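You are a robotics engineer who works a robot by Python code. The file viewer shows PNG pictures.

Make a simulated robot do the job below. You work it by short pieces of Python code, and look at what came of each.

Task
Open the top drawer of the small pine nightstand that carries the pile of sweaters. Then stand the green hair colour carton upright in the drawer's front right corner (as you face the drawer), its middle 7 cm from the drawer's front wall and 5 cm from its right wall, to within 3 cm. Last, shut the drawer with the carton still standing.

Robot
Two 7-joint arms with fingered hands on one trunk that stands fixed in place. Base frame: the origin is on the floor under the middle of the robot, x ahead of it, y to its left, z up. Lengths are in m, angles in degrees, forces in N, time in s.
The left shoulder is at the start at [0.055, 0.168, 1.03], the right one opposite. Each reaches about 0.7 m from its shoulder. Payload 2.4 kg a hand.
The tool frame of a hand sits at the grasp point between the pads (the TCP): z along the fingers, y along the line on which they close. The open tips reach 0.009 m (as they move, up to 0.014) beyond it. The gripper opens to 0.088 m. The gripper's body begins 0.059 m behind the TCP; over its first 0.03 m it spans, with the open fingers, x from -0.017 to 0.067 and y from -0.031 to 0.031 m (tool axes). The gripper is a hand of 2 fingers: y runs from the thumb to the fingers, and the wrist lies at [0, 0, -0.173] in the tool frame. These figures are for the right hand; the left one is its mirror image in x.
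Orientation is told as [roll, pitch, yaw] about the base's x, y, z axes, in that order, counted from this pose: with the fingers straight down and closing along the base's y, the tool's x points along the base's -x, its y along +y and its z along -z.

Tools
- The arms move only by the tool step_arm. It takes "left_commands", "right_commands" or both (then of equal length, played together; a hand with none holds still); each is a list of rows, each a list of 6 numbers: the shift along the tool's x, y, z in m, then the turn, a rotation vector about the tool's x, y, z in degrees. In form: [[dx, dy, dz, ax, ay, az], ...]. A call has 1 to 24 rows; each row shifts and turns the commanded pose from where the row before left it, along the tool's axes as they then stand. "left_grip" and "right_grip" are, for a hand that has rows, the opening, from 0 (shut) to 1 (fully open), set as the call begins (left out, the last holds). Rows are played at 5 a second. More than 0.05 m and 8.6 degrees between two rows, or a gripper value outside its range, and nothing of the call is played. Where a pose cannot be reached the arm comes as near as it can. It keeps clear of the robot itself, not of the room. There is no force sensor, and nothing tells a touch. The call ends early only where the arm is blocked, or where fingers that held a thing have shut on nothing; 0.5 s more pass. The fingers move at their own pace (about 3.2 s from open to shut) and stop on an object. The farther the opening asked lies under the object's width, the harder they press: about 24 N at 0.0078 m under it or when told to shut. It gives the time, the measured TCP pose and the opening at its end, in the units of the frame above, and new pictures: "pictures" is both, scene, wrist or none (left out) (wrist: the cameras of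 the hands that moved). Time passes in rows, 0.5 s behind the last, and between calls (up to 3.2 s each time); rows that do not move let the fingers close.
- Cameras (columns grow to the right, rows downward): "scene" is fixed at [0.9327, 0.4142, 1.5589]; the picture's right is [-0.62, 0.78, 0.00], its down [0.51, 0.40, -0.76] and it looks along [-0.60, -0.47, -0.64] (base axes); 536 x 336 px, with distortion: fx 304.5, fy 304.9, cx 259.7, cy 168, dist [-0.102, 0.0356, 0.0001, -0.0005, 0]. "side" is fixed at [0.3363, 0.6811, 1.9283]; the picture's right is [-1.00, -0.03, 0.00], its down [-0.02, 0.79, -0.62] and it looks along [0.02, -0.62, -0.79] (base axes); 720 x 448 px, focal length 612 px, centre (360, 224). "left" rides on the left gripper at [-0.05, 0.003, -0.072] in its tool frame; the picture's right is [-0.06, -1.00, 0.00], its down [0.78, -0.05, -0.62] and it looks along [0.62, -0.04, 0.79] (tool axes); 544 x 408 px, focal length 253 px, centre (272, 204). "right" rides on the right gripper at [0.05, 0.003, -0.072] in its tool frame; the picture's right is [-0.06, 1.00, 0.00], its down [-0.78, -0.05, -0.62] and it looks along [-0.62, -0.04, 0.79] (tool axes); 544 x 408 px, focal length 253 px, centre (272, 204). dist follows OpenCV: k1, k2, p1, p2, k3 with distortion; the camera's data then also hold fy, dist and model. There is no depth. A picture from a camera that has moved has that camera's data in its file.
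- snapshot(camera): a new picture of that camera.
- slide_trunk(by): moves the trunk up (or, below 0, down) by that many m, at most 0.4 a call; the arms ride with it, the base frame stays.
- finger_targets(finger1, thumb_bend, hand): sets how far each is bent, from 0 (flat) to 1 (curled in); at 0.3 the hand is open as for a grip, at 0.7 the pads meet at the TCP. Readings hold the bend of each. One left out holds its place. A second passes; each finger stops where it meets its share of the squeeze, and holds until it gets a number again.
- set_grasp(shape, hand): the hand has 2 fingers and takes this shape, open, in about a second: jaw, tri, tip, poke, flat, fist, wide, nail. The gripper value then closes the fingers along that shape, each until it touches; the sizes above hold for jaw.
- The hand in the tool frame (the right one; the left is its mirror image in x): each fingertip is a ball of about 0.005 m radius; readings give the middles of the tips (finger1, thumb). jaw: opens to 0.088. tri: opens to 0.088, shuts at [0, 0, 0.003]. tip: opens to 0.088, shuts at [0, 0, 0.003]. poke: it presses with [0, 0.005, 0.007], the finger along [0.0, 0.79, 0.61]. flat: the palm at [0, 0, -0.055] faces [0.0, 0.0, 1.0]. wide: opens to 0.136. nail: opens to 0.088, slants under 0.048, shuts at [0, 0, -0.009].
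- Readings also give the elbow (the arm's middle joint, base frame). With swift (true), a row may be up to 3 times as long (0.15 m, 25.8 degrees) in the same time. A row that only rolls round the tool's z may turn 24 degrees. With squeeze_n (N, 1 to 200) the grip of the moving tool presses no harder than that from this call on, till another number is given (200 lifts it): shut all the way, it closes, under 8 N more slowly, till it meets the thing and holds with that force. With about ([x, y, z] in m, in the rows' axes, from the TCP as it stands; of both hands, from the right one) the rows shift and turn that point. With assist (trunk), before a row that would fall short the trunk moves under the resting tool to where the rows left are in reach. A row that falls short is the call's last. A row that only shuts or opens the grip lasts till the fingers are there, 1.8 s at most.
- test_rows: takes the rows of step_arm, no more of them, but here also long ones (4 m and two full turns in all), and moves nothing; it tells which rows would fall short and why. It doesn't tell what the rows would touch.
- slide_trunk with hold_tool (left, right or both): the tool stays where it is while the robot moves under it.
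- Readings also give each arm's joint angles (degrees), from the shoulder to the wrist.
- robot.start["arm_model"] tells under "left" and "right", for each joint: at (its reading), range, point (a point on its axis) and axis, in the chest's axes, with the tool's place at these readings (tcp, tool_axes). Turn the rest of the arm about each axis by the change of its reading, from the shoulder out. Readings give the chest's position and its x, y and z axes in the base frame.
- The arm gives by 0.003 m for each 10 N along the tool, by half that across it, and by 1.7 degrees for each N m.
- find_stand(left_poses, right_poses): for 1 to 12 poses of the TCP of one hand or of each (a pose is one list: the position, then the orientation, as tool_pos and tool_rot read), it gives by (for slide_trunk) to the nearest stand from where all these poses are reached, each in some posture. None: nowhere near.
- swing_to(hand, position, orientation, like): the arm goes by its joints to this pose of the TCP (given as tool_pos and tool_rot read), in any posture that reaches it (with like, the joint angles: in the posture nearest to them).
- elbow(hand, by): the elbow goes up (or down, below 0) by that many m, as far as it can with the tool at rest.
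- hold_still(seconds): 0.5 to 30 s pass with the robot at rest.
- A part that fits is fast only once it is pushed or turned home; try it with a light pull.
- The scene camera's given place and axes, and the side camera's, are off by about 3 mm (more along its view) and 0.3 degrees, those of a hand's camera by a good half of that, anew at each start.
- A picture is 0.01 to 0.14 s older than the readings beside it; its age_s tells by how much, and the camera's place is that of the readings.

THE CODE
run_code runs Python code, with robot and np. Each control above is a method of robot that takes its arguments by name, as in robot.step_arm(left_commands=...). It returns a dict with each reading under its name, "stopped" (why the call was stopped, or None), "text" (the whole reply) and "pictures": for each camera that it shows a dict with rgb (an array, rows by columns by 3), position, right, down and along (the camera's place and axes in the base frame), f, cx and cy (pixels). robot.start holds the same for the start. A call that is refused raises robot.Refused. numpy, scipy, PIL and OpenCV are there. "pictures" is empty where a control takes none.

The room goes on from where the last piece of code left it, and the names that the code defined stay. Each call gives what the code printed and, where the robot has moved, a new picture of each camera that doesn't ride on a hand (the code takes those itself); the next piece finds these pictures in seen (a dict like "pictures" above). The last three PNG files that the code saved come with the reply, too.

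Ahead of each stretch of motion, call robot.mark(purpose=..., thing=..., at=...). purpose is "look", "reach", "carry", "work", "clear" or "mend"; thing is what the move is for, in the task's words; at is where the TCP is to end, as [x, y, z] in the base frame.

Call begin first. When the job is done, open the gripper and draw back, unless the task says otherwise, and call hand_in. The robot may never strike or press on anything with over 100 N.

Request:
begin()

```text
The code runs in /workdir/runs/start0.
clock: 0.0
left_tool_pos: [0.3469, 0.09, 1.1163]
left_tool_rot: [0.0, 0.2, 0.0]
left_opening: 0.088
left_shape: jaw
left_bend: [0.3, 0.3]
left_fingertips: [[0.0, 0.049, 0.0027], [-0.0005, -0.0494, 0.0025]]
left_joint angles: [132.3, 32.6, -78.9, 93.6, 123.6, -115.1, 161.8]
left_elbow: [0.2507, 0.2922, 1.1731]
right_tool_pos: [0.3485, -0.2362, 1.1833]
right_tool_rot: [0.0, 0.2, 0.0]
right_opening: 0.088
right_shape: jaw
right_bend: [0.3, 0.3]
right_fingertips: [[-0.0001, 0.0483, 0.0037], [0.0, -0.0487, 0.003]]
right_joint angles: [168.8, 40.0, -128.3, 76.9, -44.7, 115.3, 119.1]
right_elbow: [0.1448, -0.3242, 1.23]
trunk travel left (down, up): [-0.261, 0.589]
chest position: [0.0385, -0.0017, 1.0323]
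chest axes: [[0.9898, 0.0003, -0.1428], [-0.0002, 1.0, 0.0005], [0.1428, -0.0004, 0.9898]]
at 0 s; pictures: scene, side
```

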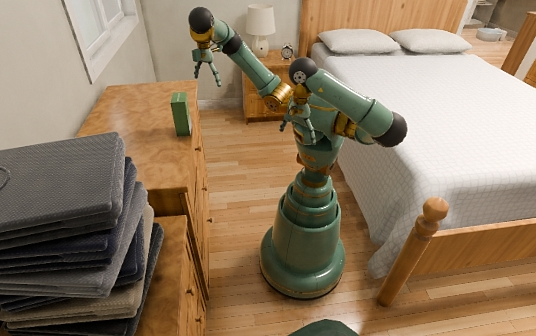

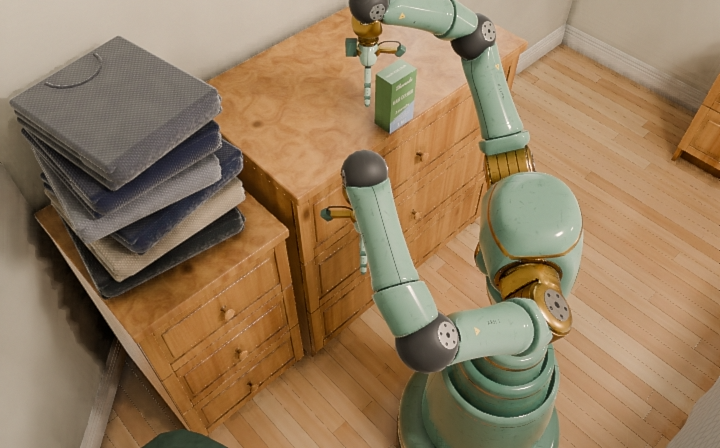

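```python
from PIL import Image
import cv2, json
print(robot.start.keys())
print(robot.start['arm_model'])
print(robot.start['text'])
P={}
for c in ['scene','side','left','right']:
    r=robot.snapshot(camera=c)
    P[c]=r['pictures'][c]
    print(c,{k:v for k,v in P[c].items() if k!='rgb'})
def up(img,box,s,name):
    im=Image.fromarray(img).crop(box)
    im=im.resize((int(im.width*s),int(im.height*s)),Image.BICUBIC); im.save(name)
up(P['side']['rgb'],(100,180,340,448),4,'a.png')
Image.fromarray(np.vstack([P['left']['rgb'],P['right']['rgb']])).resize((816,1224),Image.BICUBIC).save('b.png')
up(P['scene']['rgb'],(0,0,536,336),2.5,'c.png')
```

```text
dict_keys(['stopped', 'text', 'clock', 'left_tool_pos', 'left_tool_rot', 'left_opening', 'left_shape', 'left_bend', 'left_fingertips', 'left_joint angles', 'left_elbow', 'right_tool_pos', 'right_tool_rot', 'right_opening', 'right_shape', 'right_bend', 'right_fingertips', 'right_joint angles', 'right_elbow', 'trunk travel left (down, up)', 'chest position', 'chest axes', 'pictures', 'arm_model'])
{'left': {'at': [132.32, 32.57, -78.92, 93.64, 123.63, -115.14, 161.76], 'range': [[-66.0, 170.0], [-23.0, 147.0], [-147.0, 147.0], [2.0, 144.0], [-164.0, 164.0], [-115.0, 115.0], [-172.0, 172.0]], 'point': [[0.0164, 0.1042, 0.0], [0.0164, 0.1683, 0.0], [0.0668, 0.212, 0.0461], [0.1915, 0.2912, 0.1676], [0.2265, 0.2359, 0.221], [0.2638, 0.09, 0.2994], [0.2718, 0.09, 0.245]], 'axis': [[-0.0001, -1.0, 0.0005], [-0.6759, 0.0004, 0.737], [-0.6212, -0.5385, -0.5693], [0.7395, -0.1623, -0.6533], [-0.2194, 0.8594, -0.4618], [-0.9395, -0.3138, -0.1376], [-0.1451, 0.0004, 0.9894]], 'slides': [False, False, False, False, False, False, False], 'tcp': [0.2889, 0.0899, 0.1281], 'tool_axes': [[-0.9894, -0.0009, -0.1451], [-0.0008, 1.0, -0.0005], [0.1451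, -0.0004, -0.9894]]}, 'right': {'at': [168.79, 40.02, -128.34, 76.93, -44.74, 115.26, 119.05], 'range': [[-66.0, 170.0], [-23.0, 147.0], [-147.0, 147.0], [2.0, 144.0], [-164.0, 164.0], [-115.0, 115.0], [-172.0, 172.0]], 'point': [[0.0164, -0.1033, 0.0001], [0.0164, -0.1674, 0.0001], [0.0283, -0.2195, 0.0611], [0.0753, -0.3246, 0.2138], [0.1324, -0.3104, 0.2744], [0.2546, -0.2358, 0.3655], [0.2626, -0.2358, 0.3111]], 'axis': [[-0.0001, -1.0, 0.0005], [0.9816, -0.0001, -0.191], [0.1462, -0.6427, 0.752], [-0.6937, 0.4753, 0.5412], [0.7201, 0.4398, 0.5367], [-0.4807, 0.874, -0.0713], [0.1453, -0.0008, -0.9894]], 'slides': [False, False, False, False, False, False, False], 'tcp': [0.2797, -0.2359, 0.1943], 'tool_axes': [[-0.9894, -0.0004, -0.1453], [-0.0003, 1.0, -0.0008], [0.1453, -0.0008, -0.9894]]}}
clock: 0.0
left_tool_pos: [0.3469, 0.09, 1.1163]
left_tool_rot: [0.0, 0.2, 0.0]
left_opening: 0.088
left_shape: jaw
left_bend: [0.3, 0.3]
left_fingertips: [[0.0, 0.049, 0.0027], [-0.0005, -0.0494, 0.0025]]
left_joint angles: [132.3, 32.6, -78.9, 93.6, 123.6, -115.1, 161.8]
left_elbow: [0.2507, 0.2922, 1.1731]
right_tool_pos: [0.3485, -0.2362, 1.1833]
right_tool_rot: [0.0, 0.2, 0.0]
right_opening: 0.088
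right_shape: jaw
right_bend: [0.3, 0.3]
right_fingertips: [[-0.0001, 0.0483, 0.0037], [0.0, -0.0487, 0.003]]
right_joint angles: [168.8, 40.0, -128.3, 76.9, -44.7, 115.3, 119.1]
right_elbow: [0.1448, -0.3242, 1.23]
trunk travel left (down, up): [-0.261, 0.589]
chest position: [0.0385, -0.0017, 1.0323]
chest axes: [[0.9898, 0.0003, -0.1428], [-0.0002, 1.0, 0.0005], [0.1428, -0.0004, 0.9898]]
scene {'position': array([0.9327, 0.4142, 1.5589]), 'right': array([-0.6206,  0.7841,  0.    ]), 'down': array([ 0.5057,  0.4003, -0.7642]), 'along': array([-0.5993, -0.4743, -0.6449]), 'f': 304.5, 'cx': 259.7, 'cy': 168.0, 'fy': 304.9, 'dist': array([-1.02e-01,  3.56e-02,  1.00e-04, -5.00e-04,  0.00e+00]), 'model': 'radial', 'age_s': 0.079}
side {'position': array([0.3363, 0.6811, 1.9283]), 'right': array([-0.9997, -0.0251,  0.    ]), 'down': array([-0.0197,  0.7855, -0.6185]), 'along': array([ 0.0155, -0.6183, -0.7858]), 'f': 611.6, 'cx': 360.0, 'cy': 224.0, 'age_s': 0.097}
left {'position': array([0.3972, 0.0931, 1.1871]), 'right': array([ 6.29e-02, -9.98e-01, -1.00e-04]), 'down': array([-0.7836, -0.0495,  0.6193]), 'along': array([-0.6181, -0.0388, -0.7851]), 'f': 253.3, 'cx': 272.0, 'cy': 204.0, 'age_s': 0.022}
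right {'position': array([ 0.2955, -0.2333,  1.2539]), 'right': array([ 0.0609,  0.9981, -0.0011]), 'down': array([ 0.7845, -0.0472,  0.6184]), 'along': array([ 0.6171, -0.0385, -0.7859]), 'f': 253.3, 'cx': 272.0, 'cy': 204.0, 'age_s': 0.038}
at 0 s; pictures: a.png, b.png, c.png
```

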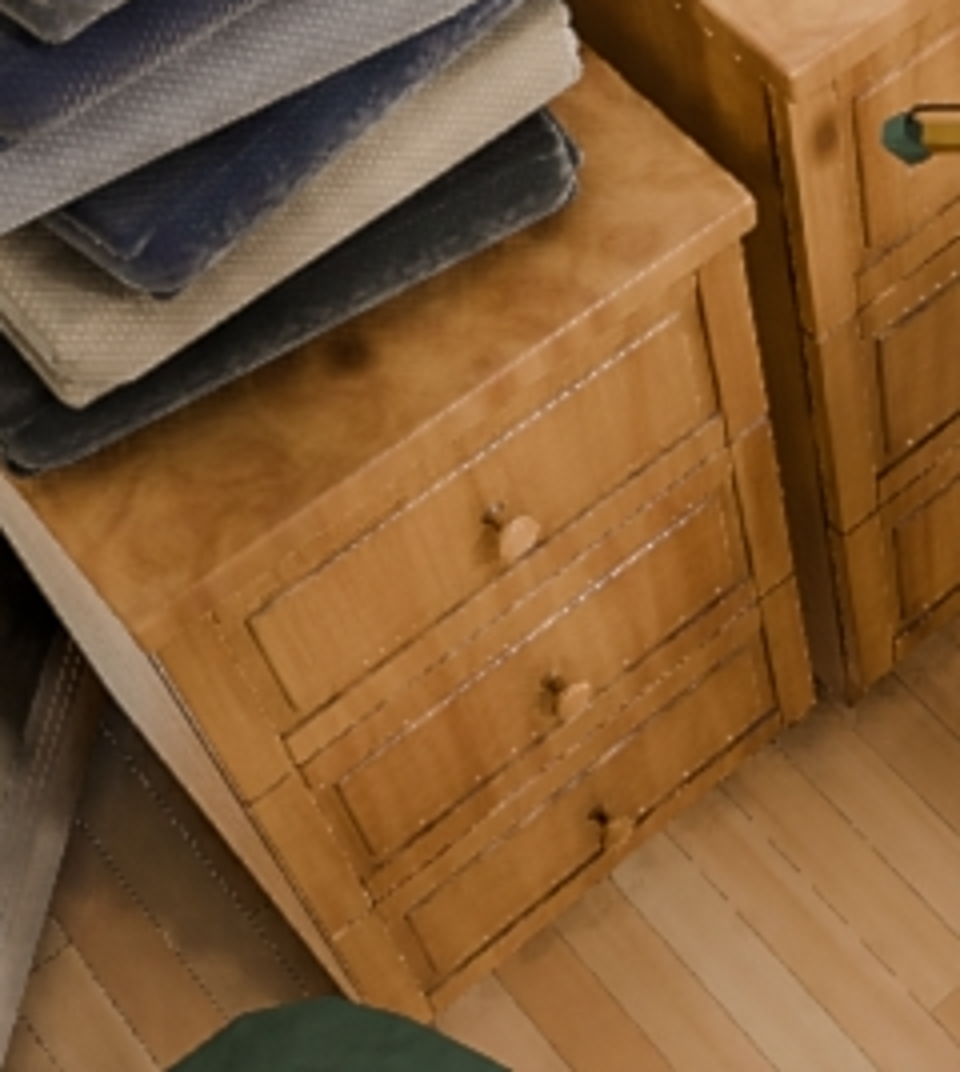

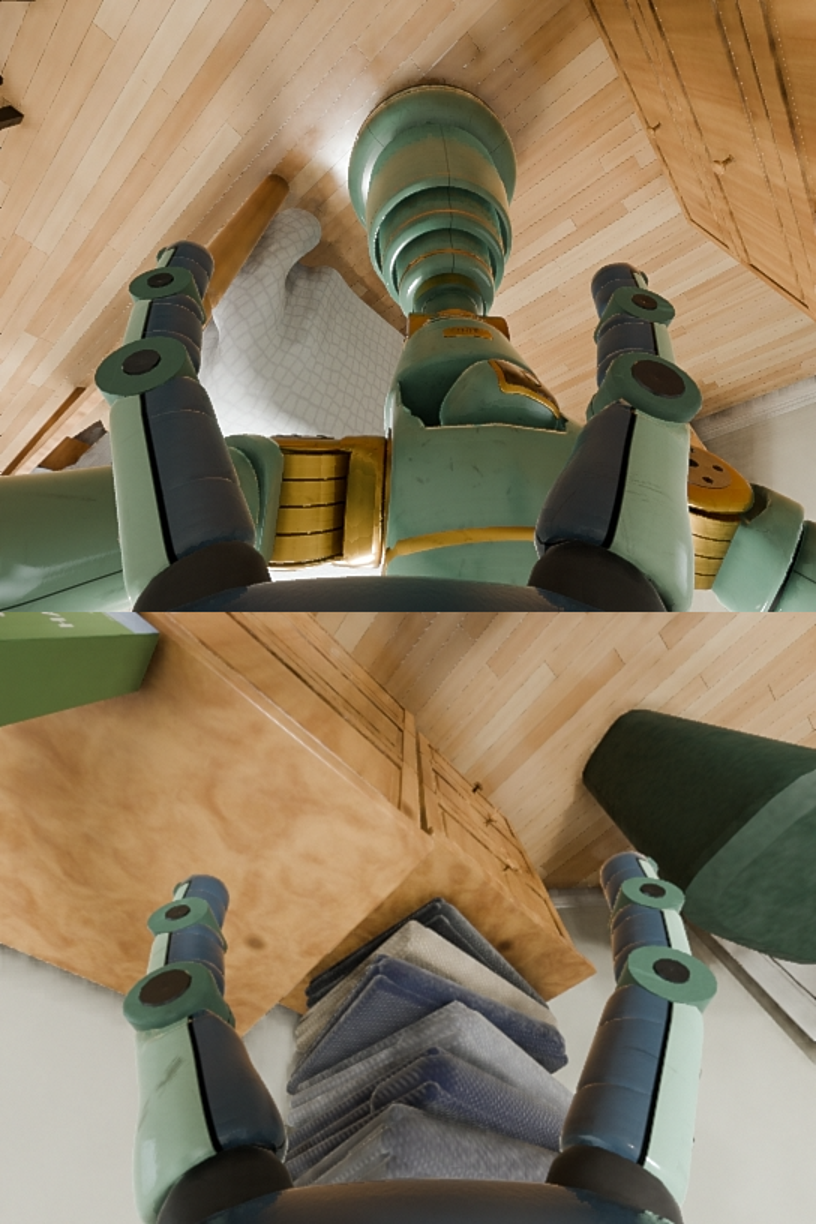

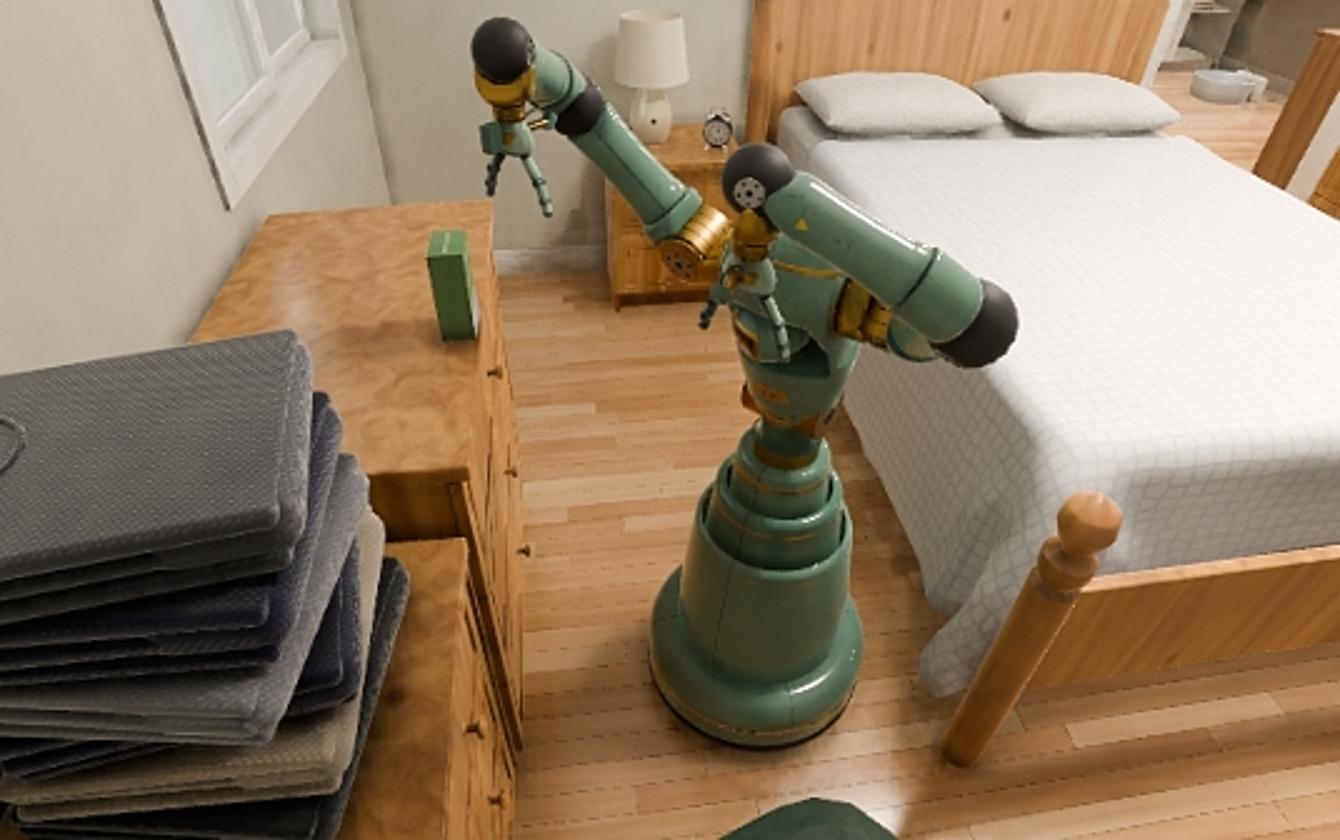

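```python
from scipy.spatial.transform import Rotation as Rot
from PIL import ImageDraw
def ray(c,u,v):
    if 'dist' in c:
        K=np.array([[c['f'],0,c['cx']],[0,c['fy'],c['cy']],[0,0,1]])
        x,y=cv2.undistortPointsIter(np.array([[[u,v]]],float),K,np.array(c['dist']),None,None,(3,100,1e-10))[0,0]
    else: x,y=(u-c['cx'])/c['f'],(v-c['cy'])/c['f']
    d=np.array(c['along'])+x*np.array(c['right'])+y*np.array(c['down'])
    return np.array(c['position']),d/np.linalg.norm(d)
def proj(c,p):
    q=np.array(p)-c['position']; z=q@c['along']; x=q@c['right']/z; y=q@c['down']/z
    if 'dist' in c:
        k1,k2,p1,p2,k3=c['dist']; r2=x*x+y*y; s=1+k1*r2+k2*r2*r2+k3*r2**3
        x,y=x*s+2*p1*x*y+p2*(r2+2*x*x), y*s+p1*(r2+2*y*y)+2*p2*x*y
        return np.array([c['cx']+c['f']*x,c['cy']+c['fy']*y])
    return np.array([c['cx']+c['f']*x,c['cy']+c['f']*y])
def tri(*obs):
    A=np.zeros((3,3));b=np.zeros(3)
    for c,u,v in obs:
        o,d=ray(c,u,v);M=np.eye(3)-np.outer(d,d);A+=M;b+=M@o
    p=np.linalg.solve(A,b)
    return p.round(4),[ (proj(c,p)-[u,v]).round(1) for c,u,v in obs]
def onz(c,u,v,z):
    o,d=ray(c,u,v); return (o+d*(z-o[2])/d[2]).round(4)
def zoom(c,box,s,name=None,pts=(),step=10):
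    im=Image.fromarray(c['rgb']).crop(box); im=im.resize((int(im.width*s),int(im.height*s)),Image.BICUBIC)
    d=ImageDraw.Draw(im)
    for u in range((box[0]//step+1)*step,box[2],step):
        d.line([((u-box[0])*s,0),((u-box[0])*s,8)],fill=(0,255,255)); d.text(((u-box[0])*s+2,8),str(u),fill=(0,255,255))
    for v in range((box[1]//step+1)*step,box[3],step):
        d.line([(0,(v-box[1])*s),(8,(v-box[1])*s)],fill=(0,255,255)); d.text((10,(v-box[1])*s-4),str(v),fill=(0,255,255))
    for p in pts:
        u,v=proj(c,p); x,y=(u-box[0])*s,(v-box[1])*s
        d.ellipse([x-2,y-2,x+2,y+2],fill=(255,0,0))
    if name: im.save(name)
    return im
def hcat(ims,name):
    W=sum(i.width for i in ims);H=max(i.height for i in ims);o=Image.new('RGB',(W,H));x=0
    for i in ims:o.paste(i,(x,0));x+=i.width
    o.save(name)
hcat([zoom(P['side'],(360,50,430,140),10),zoom(P['scene'],(160,85,205,145),15)],'a.png')
hcat([zoom(P['side'],(205,290,255,340),12),zoom(P['scene'],(170,270,220,330),12)],'b.png')
zoom(P['right'],(0,0,420,270),3.5,'c.png',step=20)
```

```text
at 0 s; pictures: a.png, b.png, c.png
```

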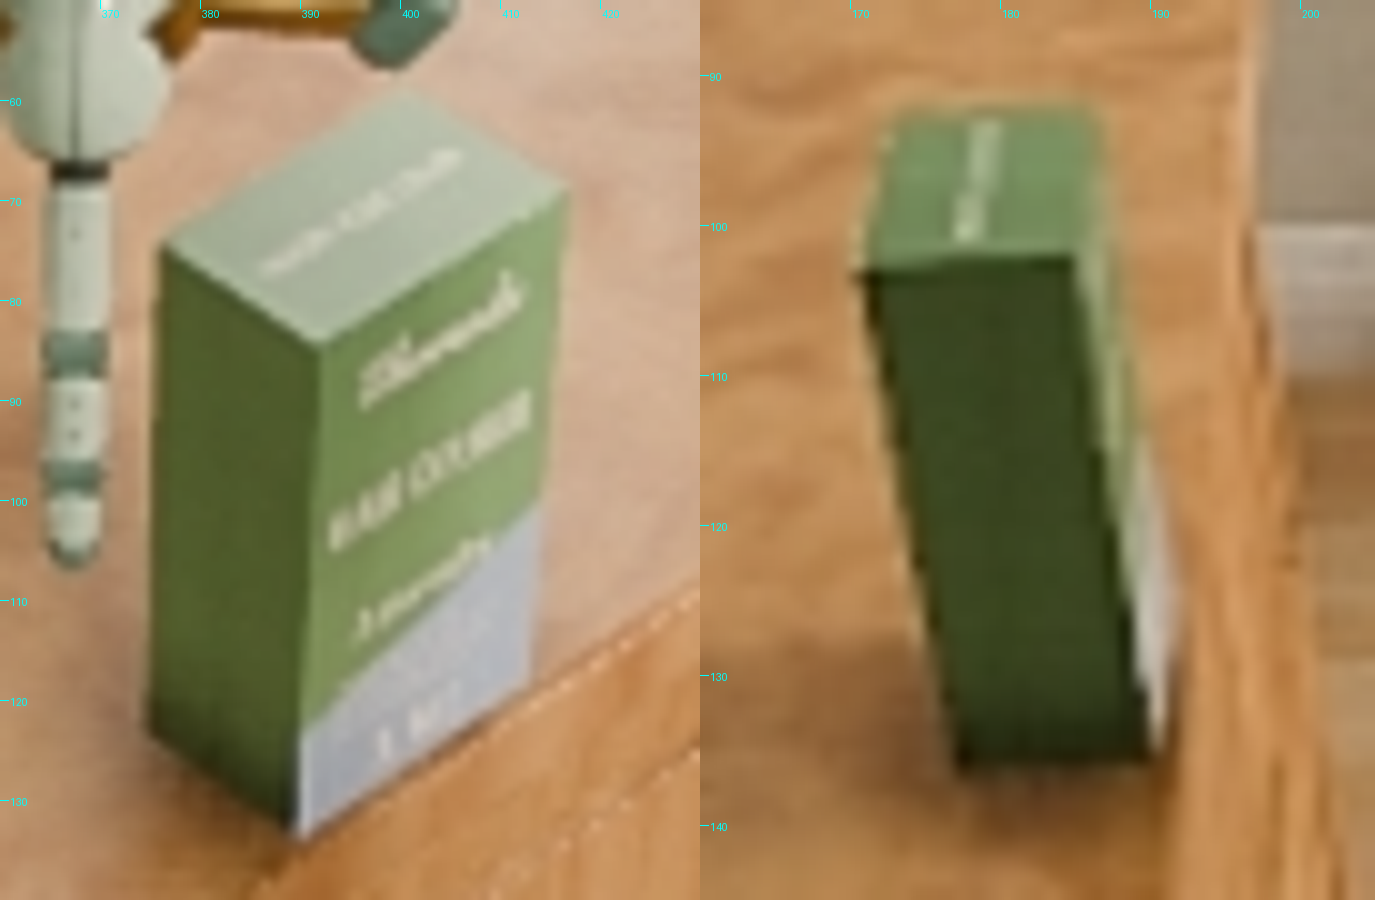

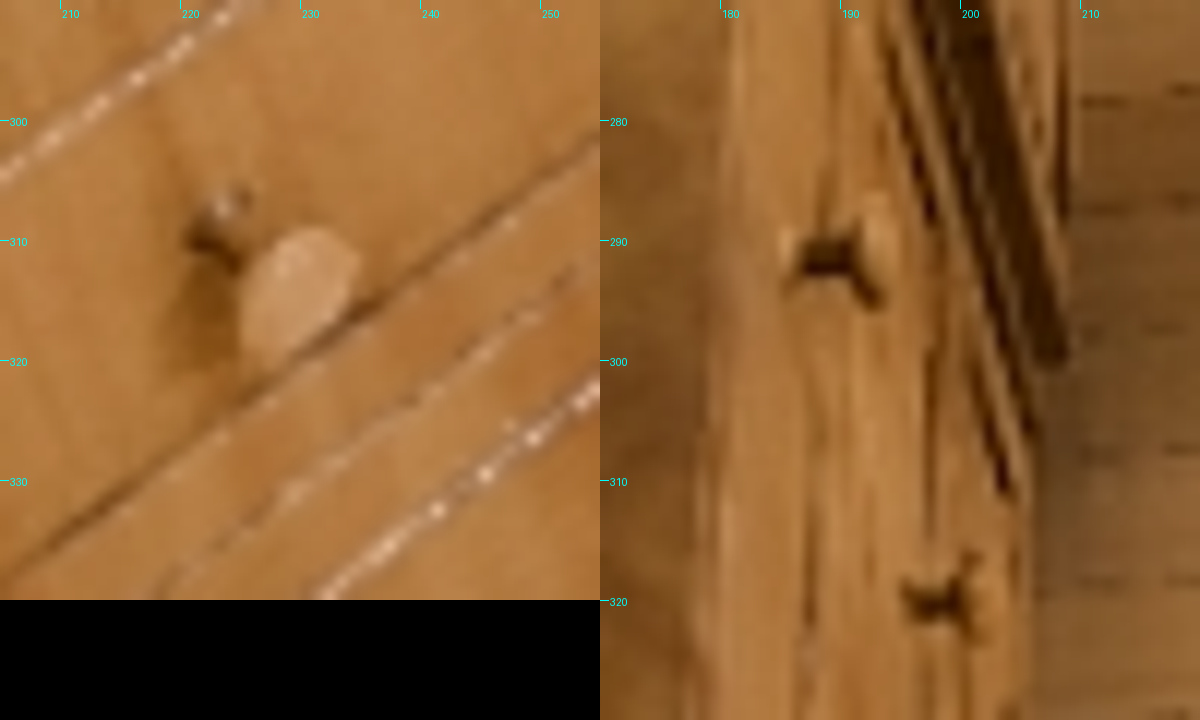

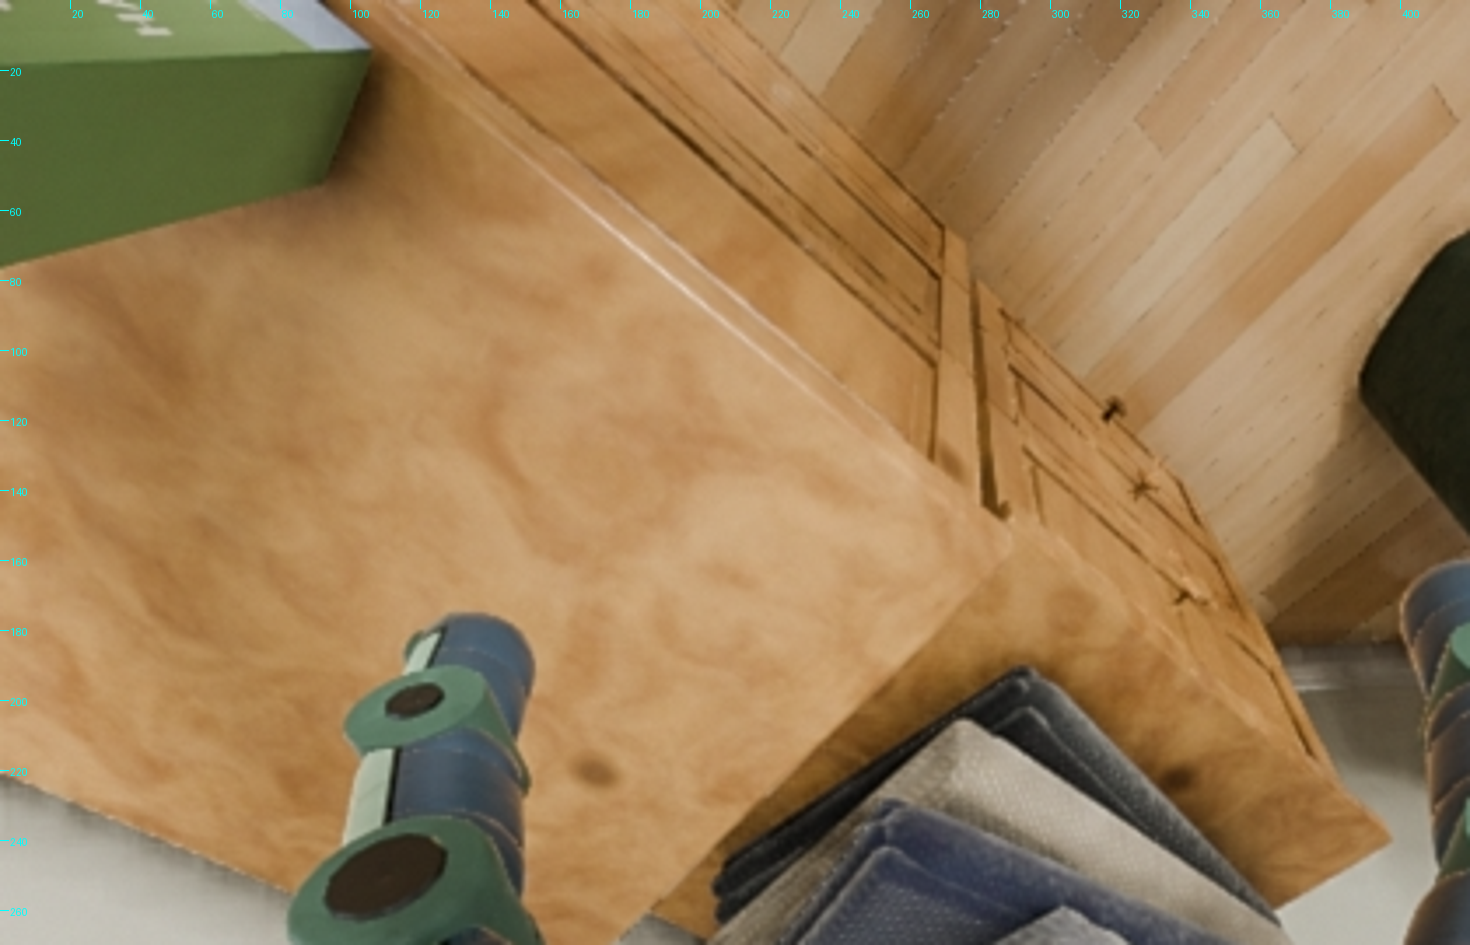

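```python
S,C,Rr,Ll=P['side'],P['scene'],P['right'],P['left']
print('top near front', tri((S,391.9,84.4),(C,185,102)))
print('top near back', tri((S,376.2,74.3),(C,170.3,103)))
print('top far back', tri((S,400.5,58.6),(C,172.5,92.2)))
print('top far front', tri((S,417,68.5),(C,186.5,91.7)))
print('bot near front', tri((S,389.8,134.2),(C,190.3,135.7),(Rr,106,14)))
print('bot near back', tri((S,374.6,123),(C,177.2,136.5),(Rr,93,52)))
print('knob head', tri((S,230,314.5),(C,192.8,290.7),(Rr,341,168.5)))
print('knob base', tri((S,223,308),(C,185.8,291.7),(Rr,336,172)))
print('knob2 head', tri((S,243.3,355.3),(C,201,320),(Rr,328,138)))
print('ns top right', tri((S,288.5,230.3),(C,186,215.3)))
print('ns top left', tri((S,134,337.5),(Rr,397.5,240)))
print('dresser top corner', tri((S,297.5,199.5),(C,186.5,187.5),(Rr,288,156)))
print('ns foot right', onz(S,303.5,357,0), 'left', onz(S,199,441,0))
zoom(S,(120,215,310,390),7,'a.png')
zoom(C,(130,170,230,336),7,'b.png')
zoom(Rr,(270,70,410,250),7,'c.png')
```

```text
top near front (array([ 0.2903, -0.4597,  1.0073]), [array([0. , 0.2]), array([-0.1, -0.1])])
top near back (array([ 0.3275, -0.502 ,  1.0042]), [array([-0.1, -0.3]), array([0.2, 0.1])])
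top far back (array([ 0.2691, -0.5589,  1.0089]), [array([-0.1, -0.7]), array([0.3, 0.3])])
top far front (array([ 0.23  , -0.5198,  1.0085]), [array([ 0. , -0.1]), array([0.1, 0. ])])
bot near front (array([ 0.2928, -0.4492,  0.8564]), [array([-1.3,  0.9]), array([1.4, 0.1]), array([-4.9,  1.2])])
bot near back (array([ 0.3317, -0.486 ,  0.8582]), [array([-1.3,  1.3]), array([1.3, 0.1]), array([-5.3,  1.1])])
knob head (array([ 0.6786, -0.0616,  0.615 ]), [array([-2.2,  0.3]), array([ 1.7, -0.8]), array([-1.4, -0. ])])
knob base (array([ 0.695 , -0.0765,  0.6149]), [array([-0.9,  1.4]), array([ 2. , -0.9]), array([-2.1,  1.6])])
knob2 head (array([ 0.6815, -0.061 ,  0.393 ]), [array([-2.8,  0.4]), array([ 1.7, -1. ]), array([-1.2, -0.3])])
ns top right (array([ 0.5355, -0.2346,  0.7352]), [array([ 0. , -0.3]), array([0.2, 0.1])])
ns top left (array([0.829 , 0.0822, 0.7633]), [array([0.2, 0.2]), array([-0.1,  0.2])])
dresser top corner (array([ 0.5059, -0.2251,  0.8588]), [array([-1.5,  1.1]), array([ 2.3, -0.5]), array([-3.7,  2.2])])
ns foot right [ 0.5533 -0.2517  0.    ] left [0.8574 0.0423 0.    ]
at 0 s; pictures: a.png, b.png, c.png
```

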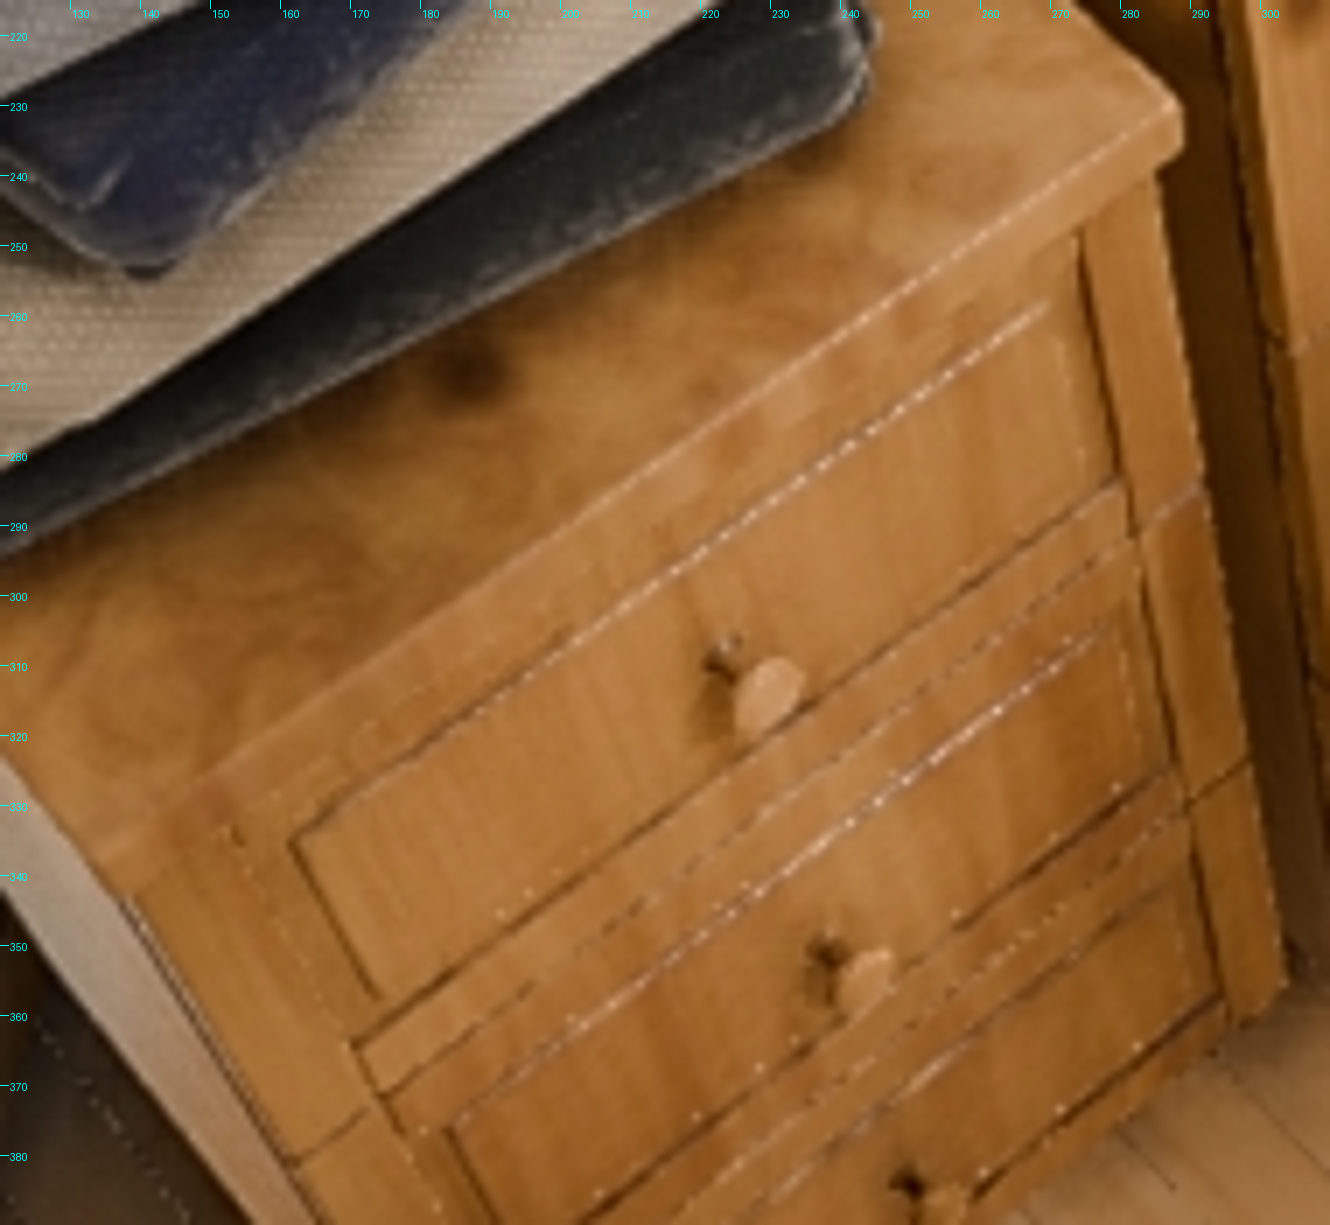

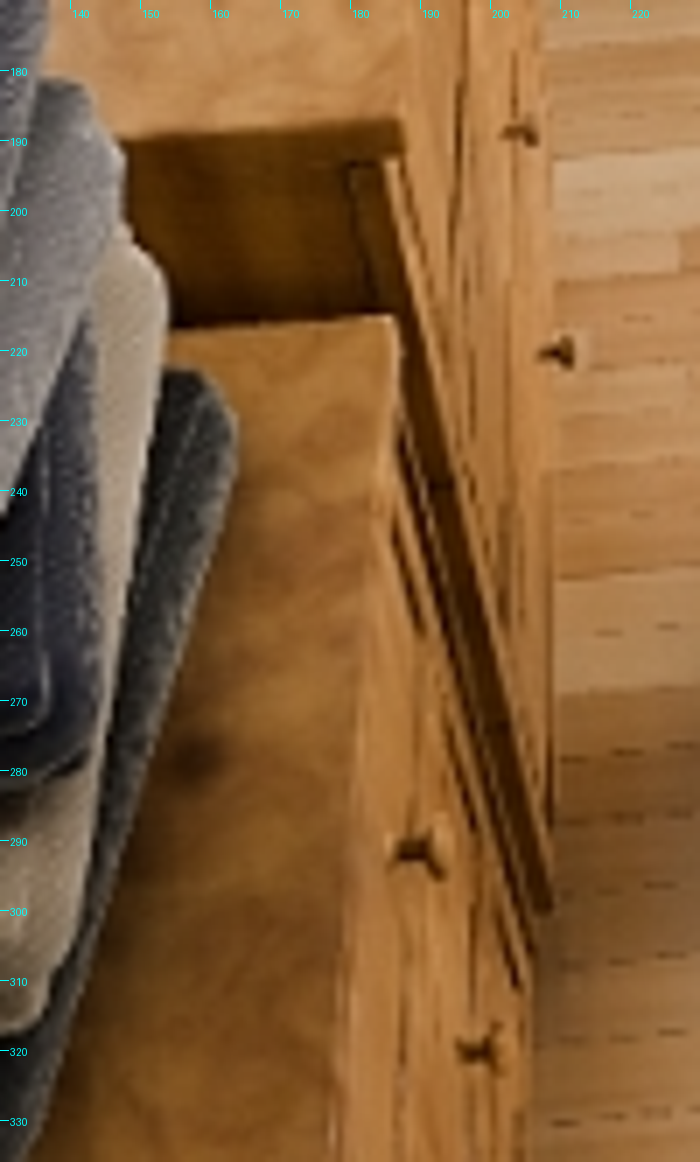

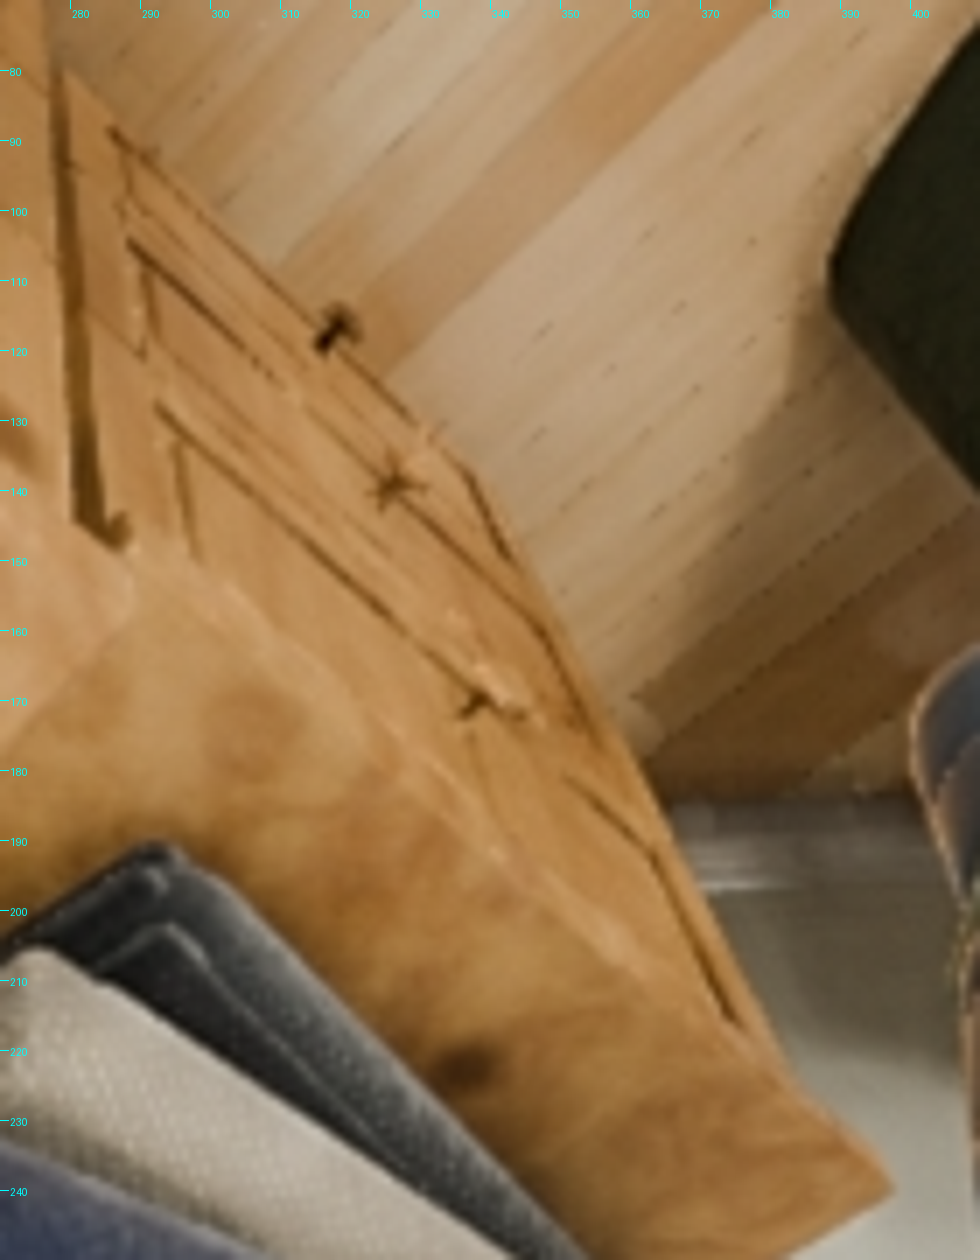

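```python
R0=np.array([[-1,0,0],[0,1,0],[0,0,-1]],float)
def rpy2R(o): return Rot.from_euler('xyz',o,degrees=True).as_matrix()@R0
def R2rpy(R): return Rot.from_matrix(R@R0.T).as_euler('xyz',degrees=True)
n=np.array([-1,1,0])/2**.5; rt=np.array([-1,-1,0])/2**.5; Z=np.array([0,0,1.])
knob=np.array([0.68,-0.064,0.613])
print(rpy2R([0,-60,-45]).round(2))
def short(r): return {k:v for k,v in r.items() if k not in('pictures','text')}
for pit in [-90,-75,-60,-45,-30]:
    o=[0,pit,-45]
    r=robot.find_stand(left_poses=[list(knob)+o,list(knob+0.22*n)+o])
    print(pit,r['text'])
pl=knob+n*(0.22-0.115)+rt*0.1; pl[2]=0.65
print(pl)
print(robot.find_stand(right_poses=[list(pl)+[0,0,45]])['text'])
print(robot.find_stand(right_poses=[list(pl)+[0,0,45],list(pl+0.25*Z)+[0,0,45]])['text'])
print(robot.find_stand(right_poses=[[0.28,-0.505,0.98,0,0,45],[0.28,-0.505,1.06,0,0,45]])['text'])
zoom(S,(320,0,430,120),8,'a.png')
zoom(C,(240,40,420,310),4,'b.png')
```

```text
[[-0.35  0.71  0.61]
 [ 0.35  0.71 -0.61]
 [-0.87  0.   -0.5 ]]
-90 by: None
-75 by: None
-60 by: None
-45 by: None
-30 by: None
[ 0.53504311 -0.06046447  0.65      ]
by: -0.2
by: -0.1
by: 0.1
at 0 s; pictures: scene, side, a.png, b.png
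```

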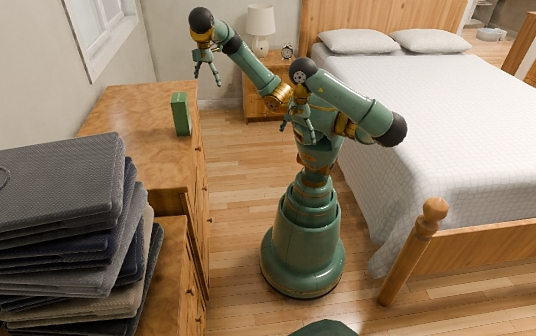

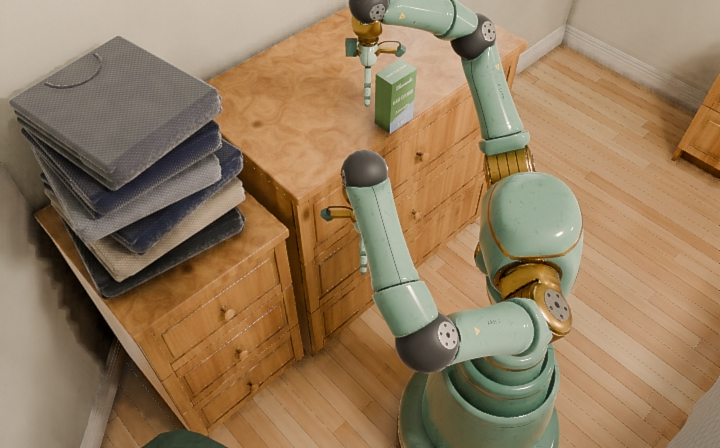

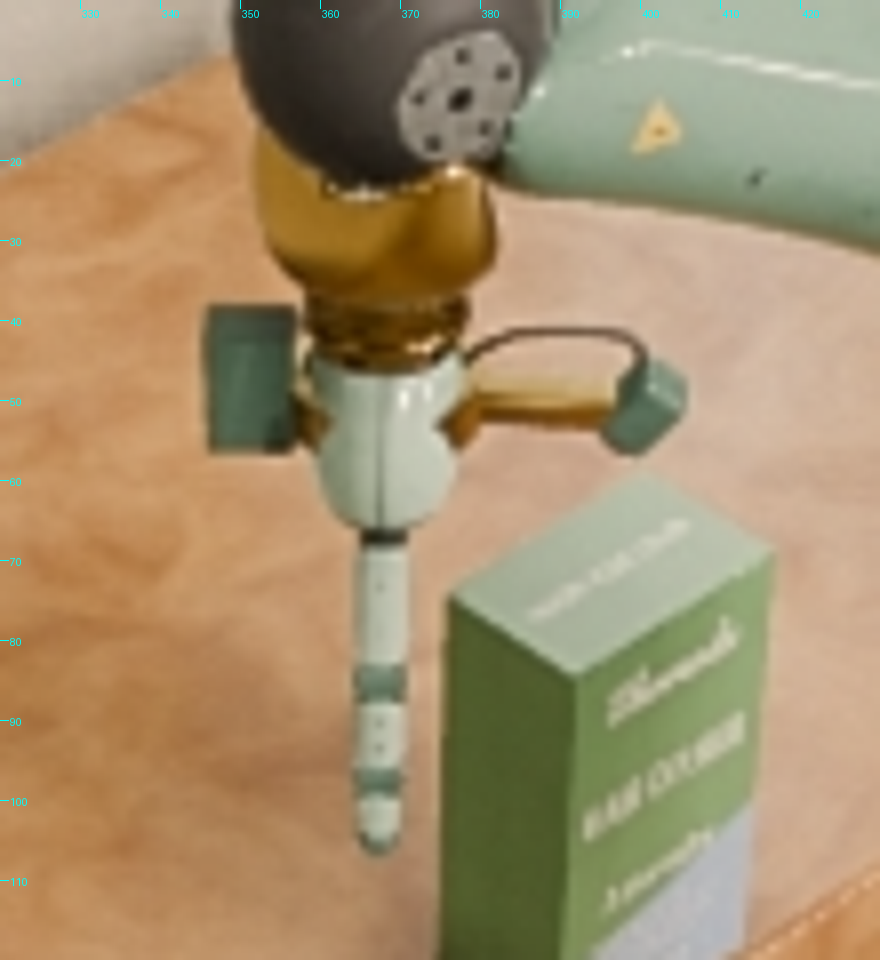

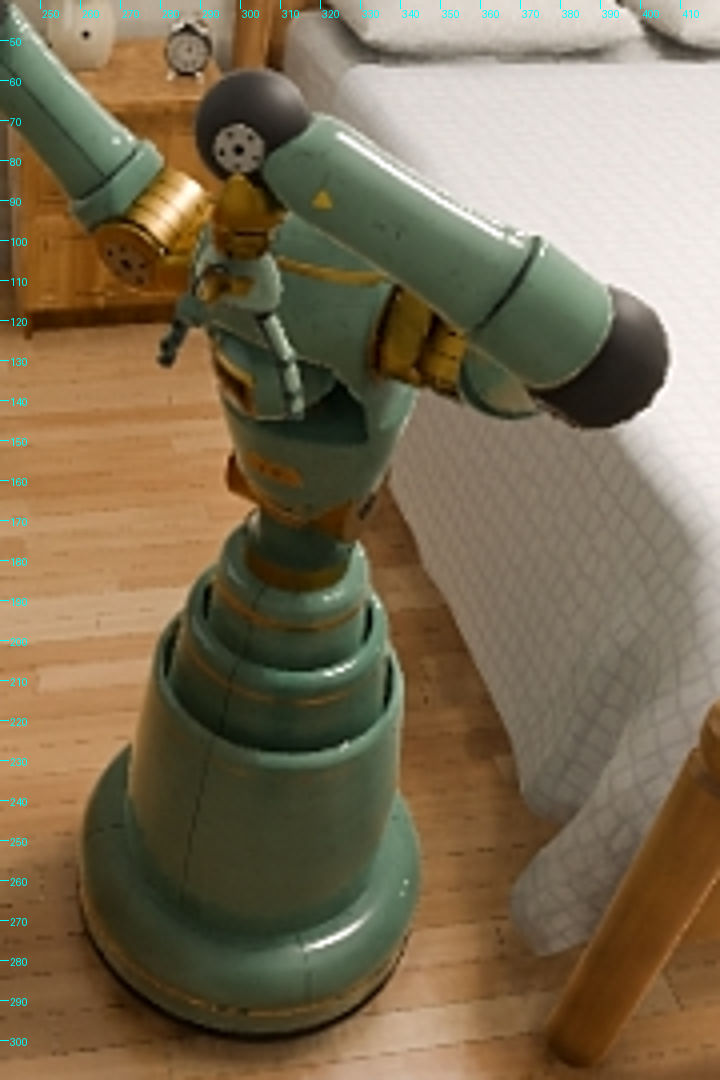

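```python
import time
t=time.time()
for d in [0,0.05,0.1,0.22]:
  for pit in [-90,-60,-30]:
    o=[0,pit,-45]
    r=robot.find_stand(left_poses=[list(knob+d*n)+o])
    r2=robot.find_stand(right_poses=[list(knob+d*n)+o])
    print(d,pit,'L',r['text'],'R',r2['text'],round(time.time()-t,1))
```

```text
0 -90 L by: None R by: None 0.3
0 -60 L by: None R by: None 0.6
0 -30 L by: None R by: None 1.0
0.05 -90 L by: -0.2 R by: None 1.3
0.05 -60 L by: -0.2 R by: None 1.6
0.05 -30 L by: None R by: None 1.9
0.1 -90 L by: -0.2 R by: None 2.3
0.1 -60 L by: -0.2 R by: None 2.6
0.1 -30 L by: -0.2 R by: None 3.0
0.22 -90 L by: -0.2 R by: None 3.3
0.22 -60 L by: -0.1 R by: None 3.6
0.22 -30 L by: -0.2 R by: -0.2 4.0
at 0 s; pictures: scene, side
```

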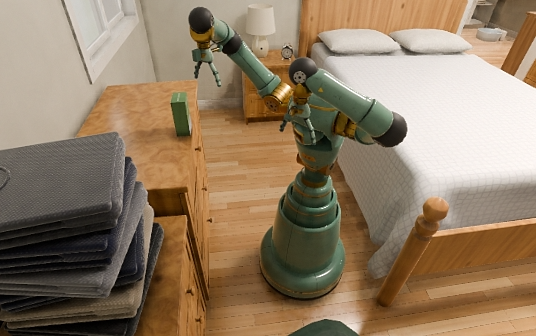

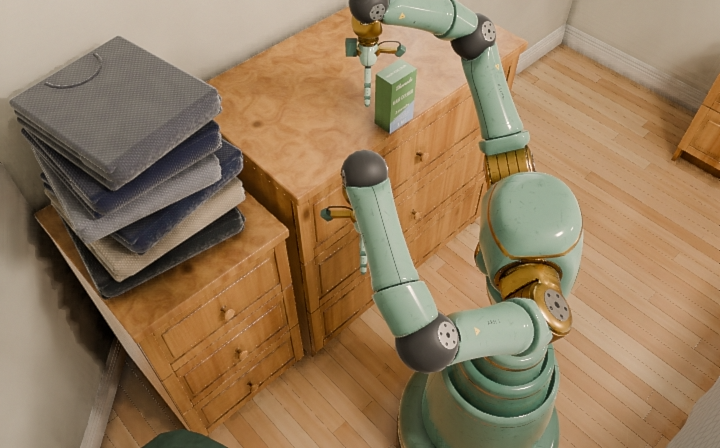

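```python
def ok(p,o,hand='left'):
    r=robot.find_stand(**{hand+'_poses':[[float(x) for x in p]+list(o)]}); return r['by']
W=[]
for yaw in [-45,-35,-25]:
  for pit in [-90,-75,-60,-45]:
    o=[0,pit,yaw]; lo,hi=-0.06,0.12
    for i in range(6):
        m=(lo+hi)/2
        if ok(knob+m*n,o) is None: lo=m
        else: hi=m
    w=knob+hi*n-0.173*rpy2R(o)[:,2]; W.append(w)
    print(yaw,pit,round(hi,3),ok(knob+hi*n,o),w.round(3))
```

```text
-45 -90 0.03 -0.2 [0.536 0.08  0.613]
-45 -75 0.013 -0.2 [0.553 0.063 0.658]
-45 -60 0.016 -0.2 [0.563 0.053 0.7  ]
-45 -45 0.033 -0.2 [0.57  0.046 0.735]
-35 -90 0.013 -0.2 [0.529 0.045 0.613]
-35 -75 -0.001 -0.2 [0.544 0.031 0.658]
-35 -60 0.002 -0.2 [0.556 0.023 0.7  ]
-35 -45 0.024 -0.2 [0.563 0.023 0.735]
-25 -90 0.007 -0.2 [0.518 0.014 0.613]
-25 -75 -0.007 -0.2 [0.533 0.002 0.658]
-25 -60 -0.004 -0.2 [ 0.547 -0.003  0.7  ]
-25 -45 0.019 -0.2 [0.556 0.001 0.735]
at 0 s; pictures: scene, side
```

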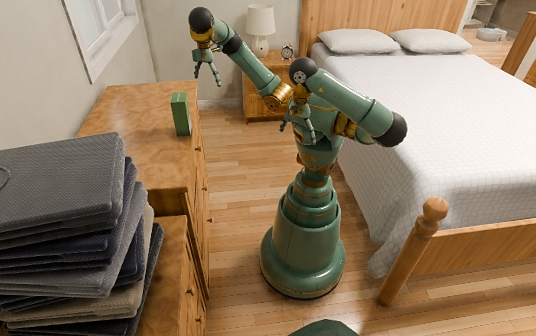

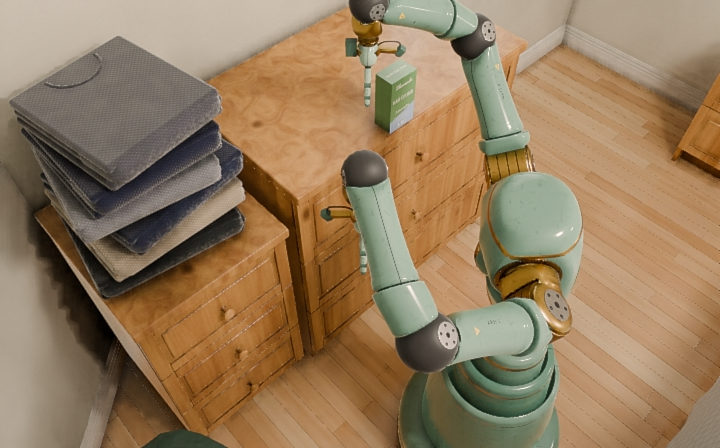

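```python
from scipy.optimize import least_squares
W=np.array(W)
f=lambda x: np.linalg.norm(W-[x[0],0.1666,x[1]],axis=1)-x[2]
s=least_squares(f,[0.06,0.83,0.52]);print(s.x,s.fun.round(4))
f=lambda x: np.linalg.norm(W-[x[0],0.1666,x[1]],axis=1)-0.523
s=least_squares(f,[0.06,0.83]);print(s.x,s.fun.round(4))
AM=robot.start['arm_model']
def fk(hand,q,chest):
    m=AM[hand]; T=np.eye(4); pts=[]
    Tc=np.eye(4);Tc[:3,:3]=np.array(chest[1]).T;Tc[:3,3]=chest[0]
    for i in range(7):
        p=np.array(m['point'][i]);a=np.array(m['axis'][i]);a=a/np.linalg.norm(a)
        pts.append((Tc@T@np.r_[p,1])[:3])
        R=Rot.from_rotvec(a*np.radians(q[i]-m['at'][i])).as_matrix()
        J=np.eye(4);J[:3,:3]=R;J[:3,3]=p-R@p;T=T@J
    E=np.eye(4);E[:3,:3]=np.array(m['tool_axes']).T;E[:3,3]=m['tcp']
    X=Tc@T@E
    return X[:3,3],X[:3,:3],np.array(pts)
st=robot.start
ch=(np.array(st['chest position']),np.array(st['chest axes']))
for h in ['left','right']:
    p,R,pts=fk(h,st[h+'_joint angles'],ch);print(p,R2rpy(R),pts.round(3),np.linalg.norm(pts[3]-pts[1]),np.linalg.norm(pts[5]-pts[3]))
def rowto(p0,Ra,p1,Rb): return list(map(float,np.r_[Ra.T@(np.array(p1)-p0),Rot.from_matrix(Ra.T@Rb).as_rotvec(degrees=True)]))
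for o in [[0,-90,-45],[0,-75,-45],[0,-75,-35]]:
    r=robot.test_rows(left_commands=[rowto(np.array(st['left_tool_pos']),rpy2R(st['left_tool_rot']),knob-0.012*n,rpy2R(o))]);print(o,r['text'])
r=robot.test_rows(right_commands=[rowto(np.array(st['right_tool_pos']),rpy2R(st['right_tool_rot']),[0.28,-0.505,1.08],rpy2R([0,0,45])),[0,0,0.1,0,0,0]]);print(short(r),r['text'])
```

```text
[0.10062996 0.82566865 0.49291575] [-0.0002  0.0001 -0.0006  0.0004  0.0007 -0.0001  0.0008 -0.0009 -0.0005
 -0.0006  0.001  -0.0001]
[0.07050698 0.83458743] [ 0.0002  0.0007 -0.0001  0.0007  0.0007  0.0001  0.0009 -0.001  -0.0011
 -0.001   0.0005 -0.0006]
[0.34297867 0.08829479 1.11795904] [-0.08151373 -0.15618133  0.16135396] [[0.055 0.103 1.03 ]
 [0.055 0.167 1.03 ]
 [0.111 0.21  1.068]
 [0.252 0.29  1.171]
 [0.294 0.234 1.219]
 [0.343 0.089 1.291]
 [0.343 0.089 1.236]] 0.27177907893992903 0.2511528316276185
[ 0.34296911 -0.23740554  1.18482679] [ 0.00421711 -0.14248225  0.01934625] [[ 0.055 -0.105  1.03 ]
 [ 0.055 -0.169  1.03 ]
 [ 0.075 -0.221  1.089]
 [ 0.144 -0.326  1.233]
 [ 0.209 -0.312  1.285]
 [ 0.343 -0.237  1.358]
 [ 0.343 -0.237  1.303]] 0.27175069848749406 0.25110729919690605
[0, -90, -45] left hand would fall short: row 1 (row 1: the arm is stretched; short by 0.124 m and 19.0 degrees; the last pose is in reach with the trunk moved by -0.25 m; with assist the robot looks for a place from which the rows are in reach)
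left fingertips at the last pose, as now bent (base frame): [[0.725, -0.04, 0.615], [0.656, -0.11, 0.615]]
[0, -75, -45] left hand would fall short: row 1 (row 1: the arm is stretched; short by 0.12 m and 16.0 degrees; the last pose is in reach with the trunk moved by -0.2 m; with assist the robot looks for a place from which the rows are in reach)
left fingertips at the last pose, as now bent (base frame): [[0.725, -0.04, 0.614], [0.655, -0.11, 0.614]]
[0, -75, -35] left hand would fall short: row 1 (row 1: the arm is stretched; short by 0.114 m and 15.0 degrees; the last pose is in reach with the trunk moved by -0.25 m; with assist the robot looks for a place from which the rows are in reach)
left fingertips at the last pose, as now bent (base frame): [[0.719, -0.034, 0.614], [0.662, -0.115, 0.614]]
{'stopped': None, 'right hand would fall short': 'row 1, 2 (row 1: joint 1, 6 at its end (1 is at the shoulder); short by 0.272 m and 42.0 degrees; another posture of the arm reaches the last pose; with assist the robot looks for a place from which the rows are in reach)', 'right fingertips at the last pose, as now bent (base frame)': [[0.244, -0.471, 0.976], [0.313, -0.54, 0.977]]} right hand would fall short: row 1, 2 (row 1: joint 1, 6 at its end (1 is at the shoulder); short by 0.272 m and 42.0 degrees; another posture of the arm reaches the last pose; with assist the robot looks for a place from which the rows are in reach)
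right fingertips at the last pose, as now bent (base frame): [[0.244, -0.471, 0.976], [0.313, -0.54, 0.977]]
at 0 s; pictures: scene, side
```

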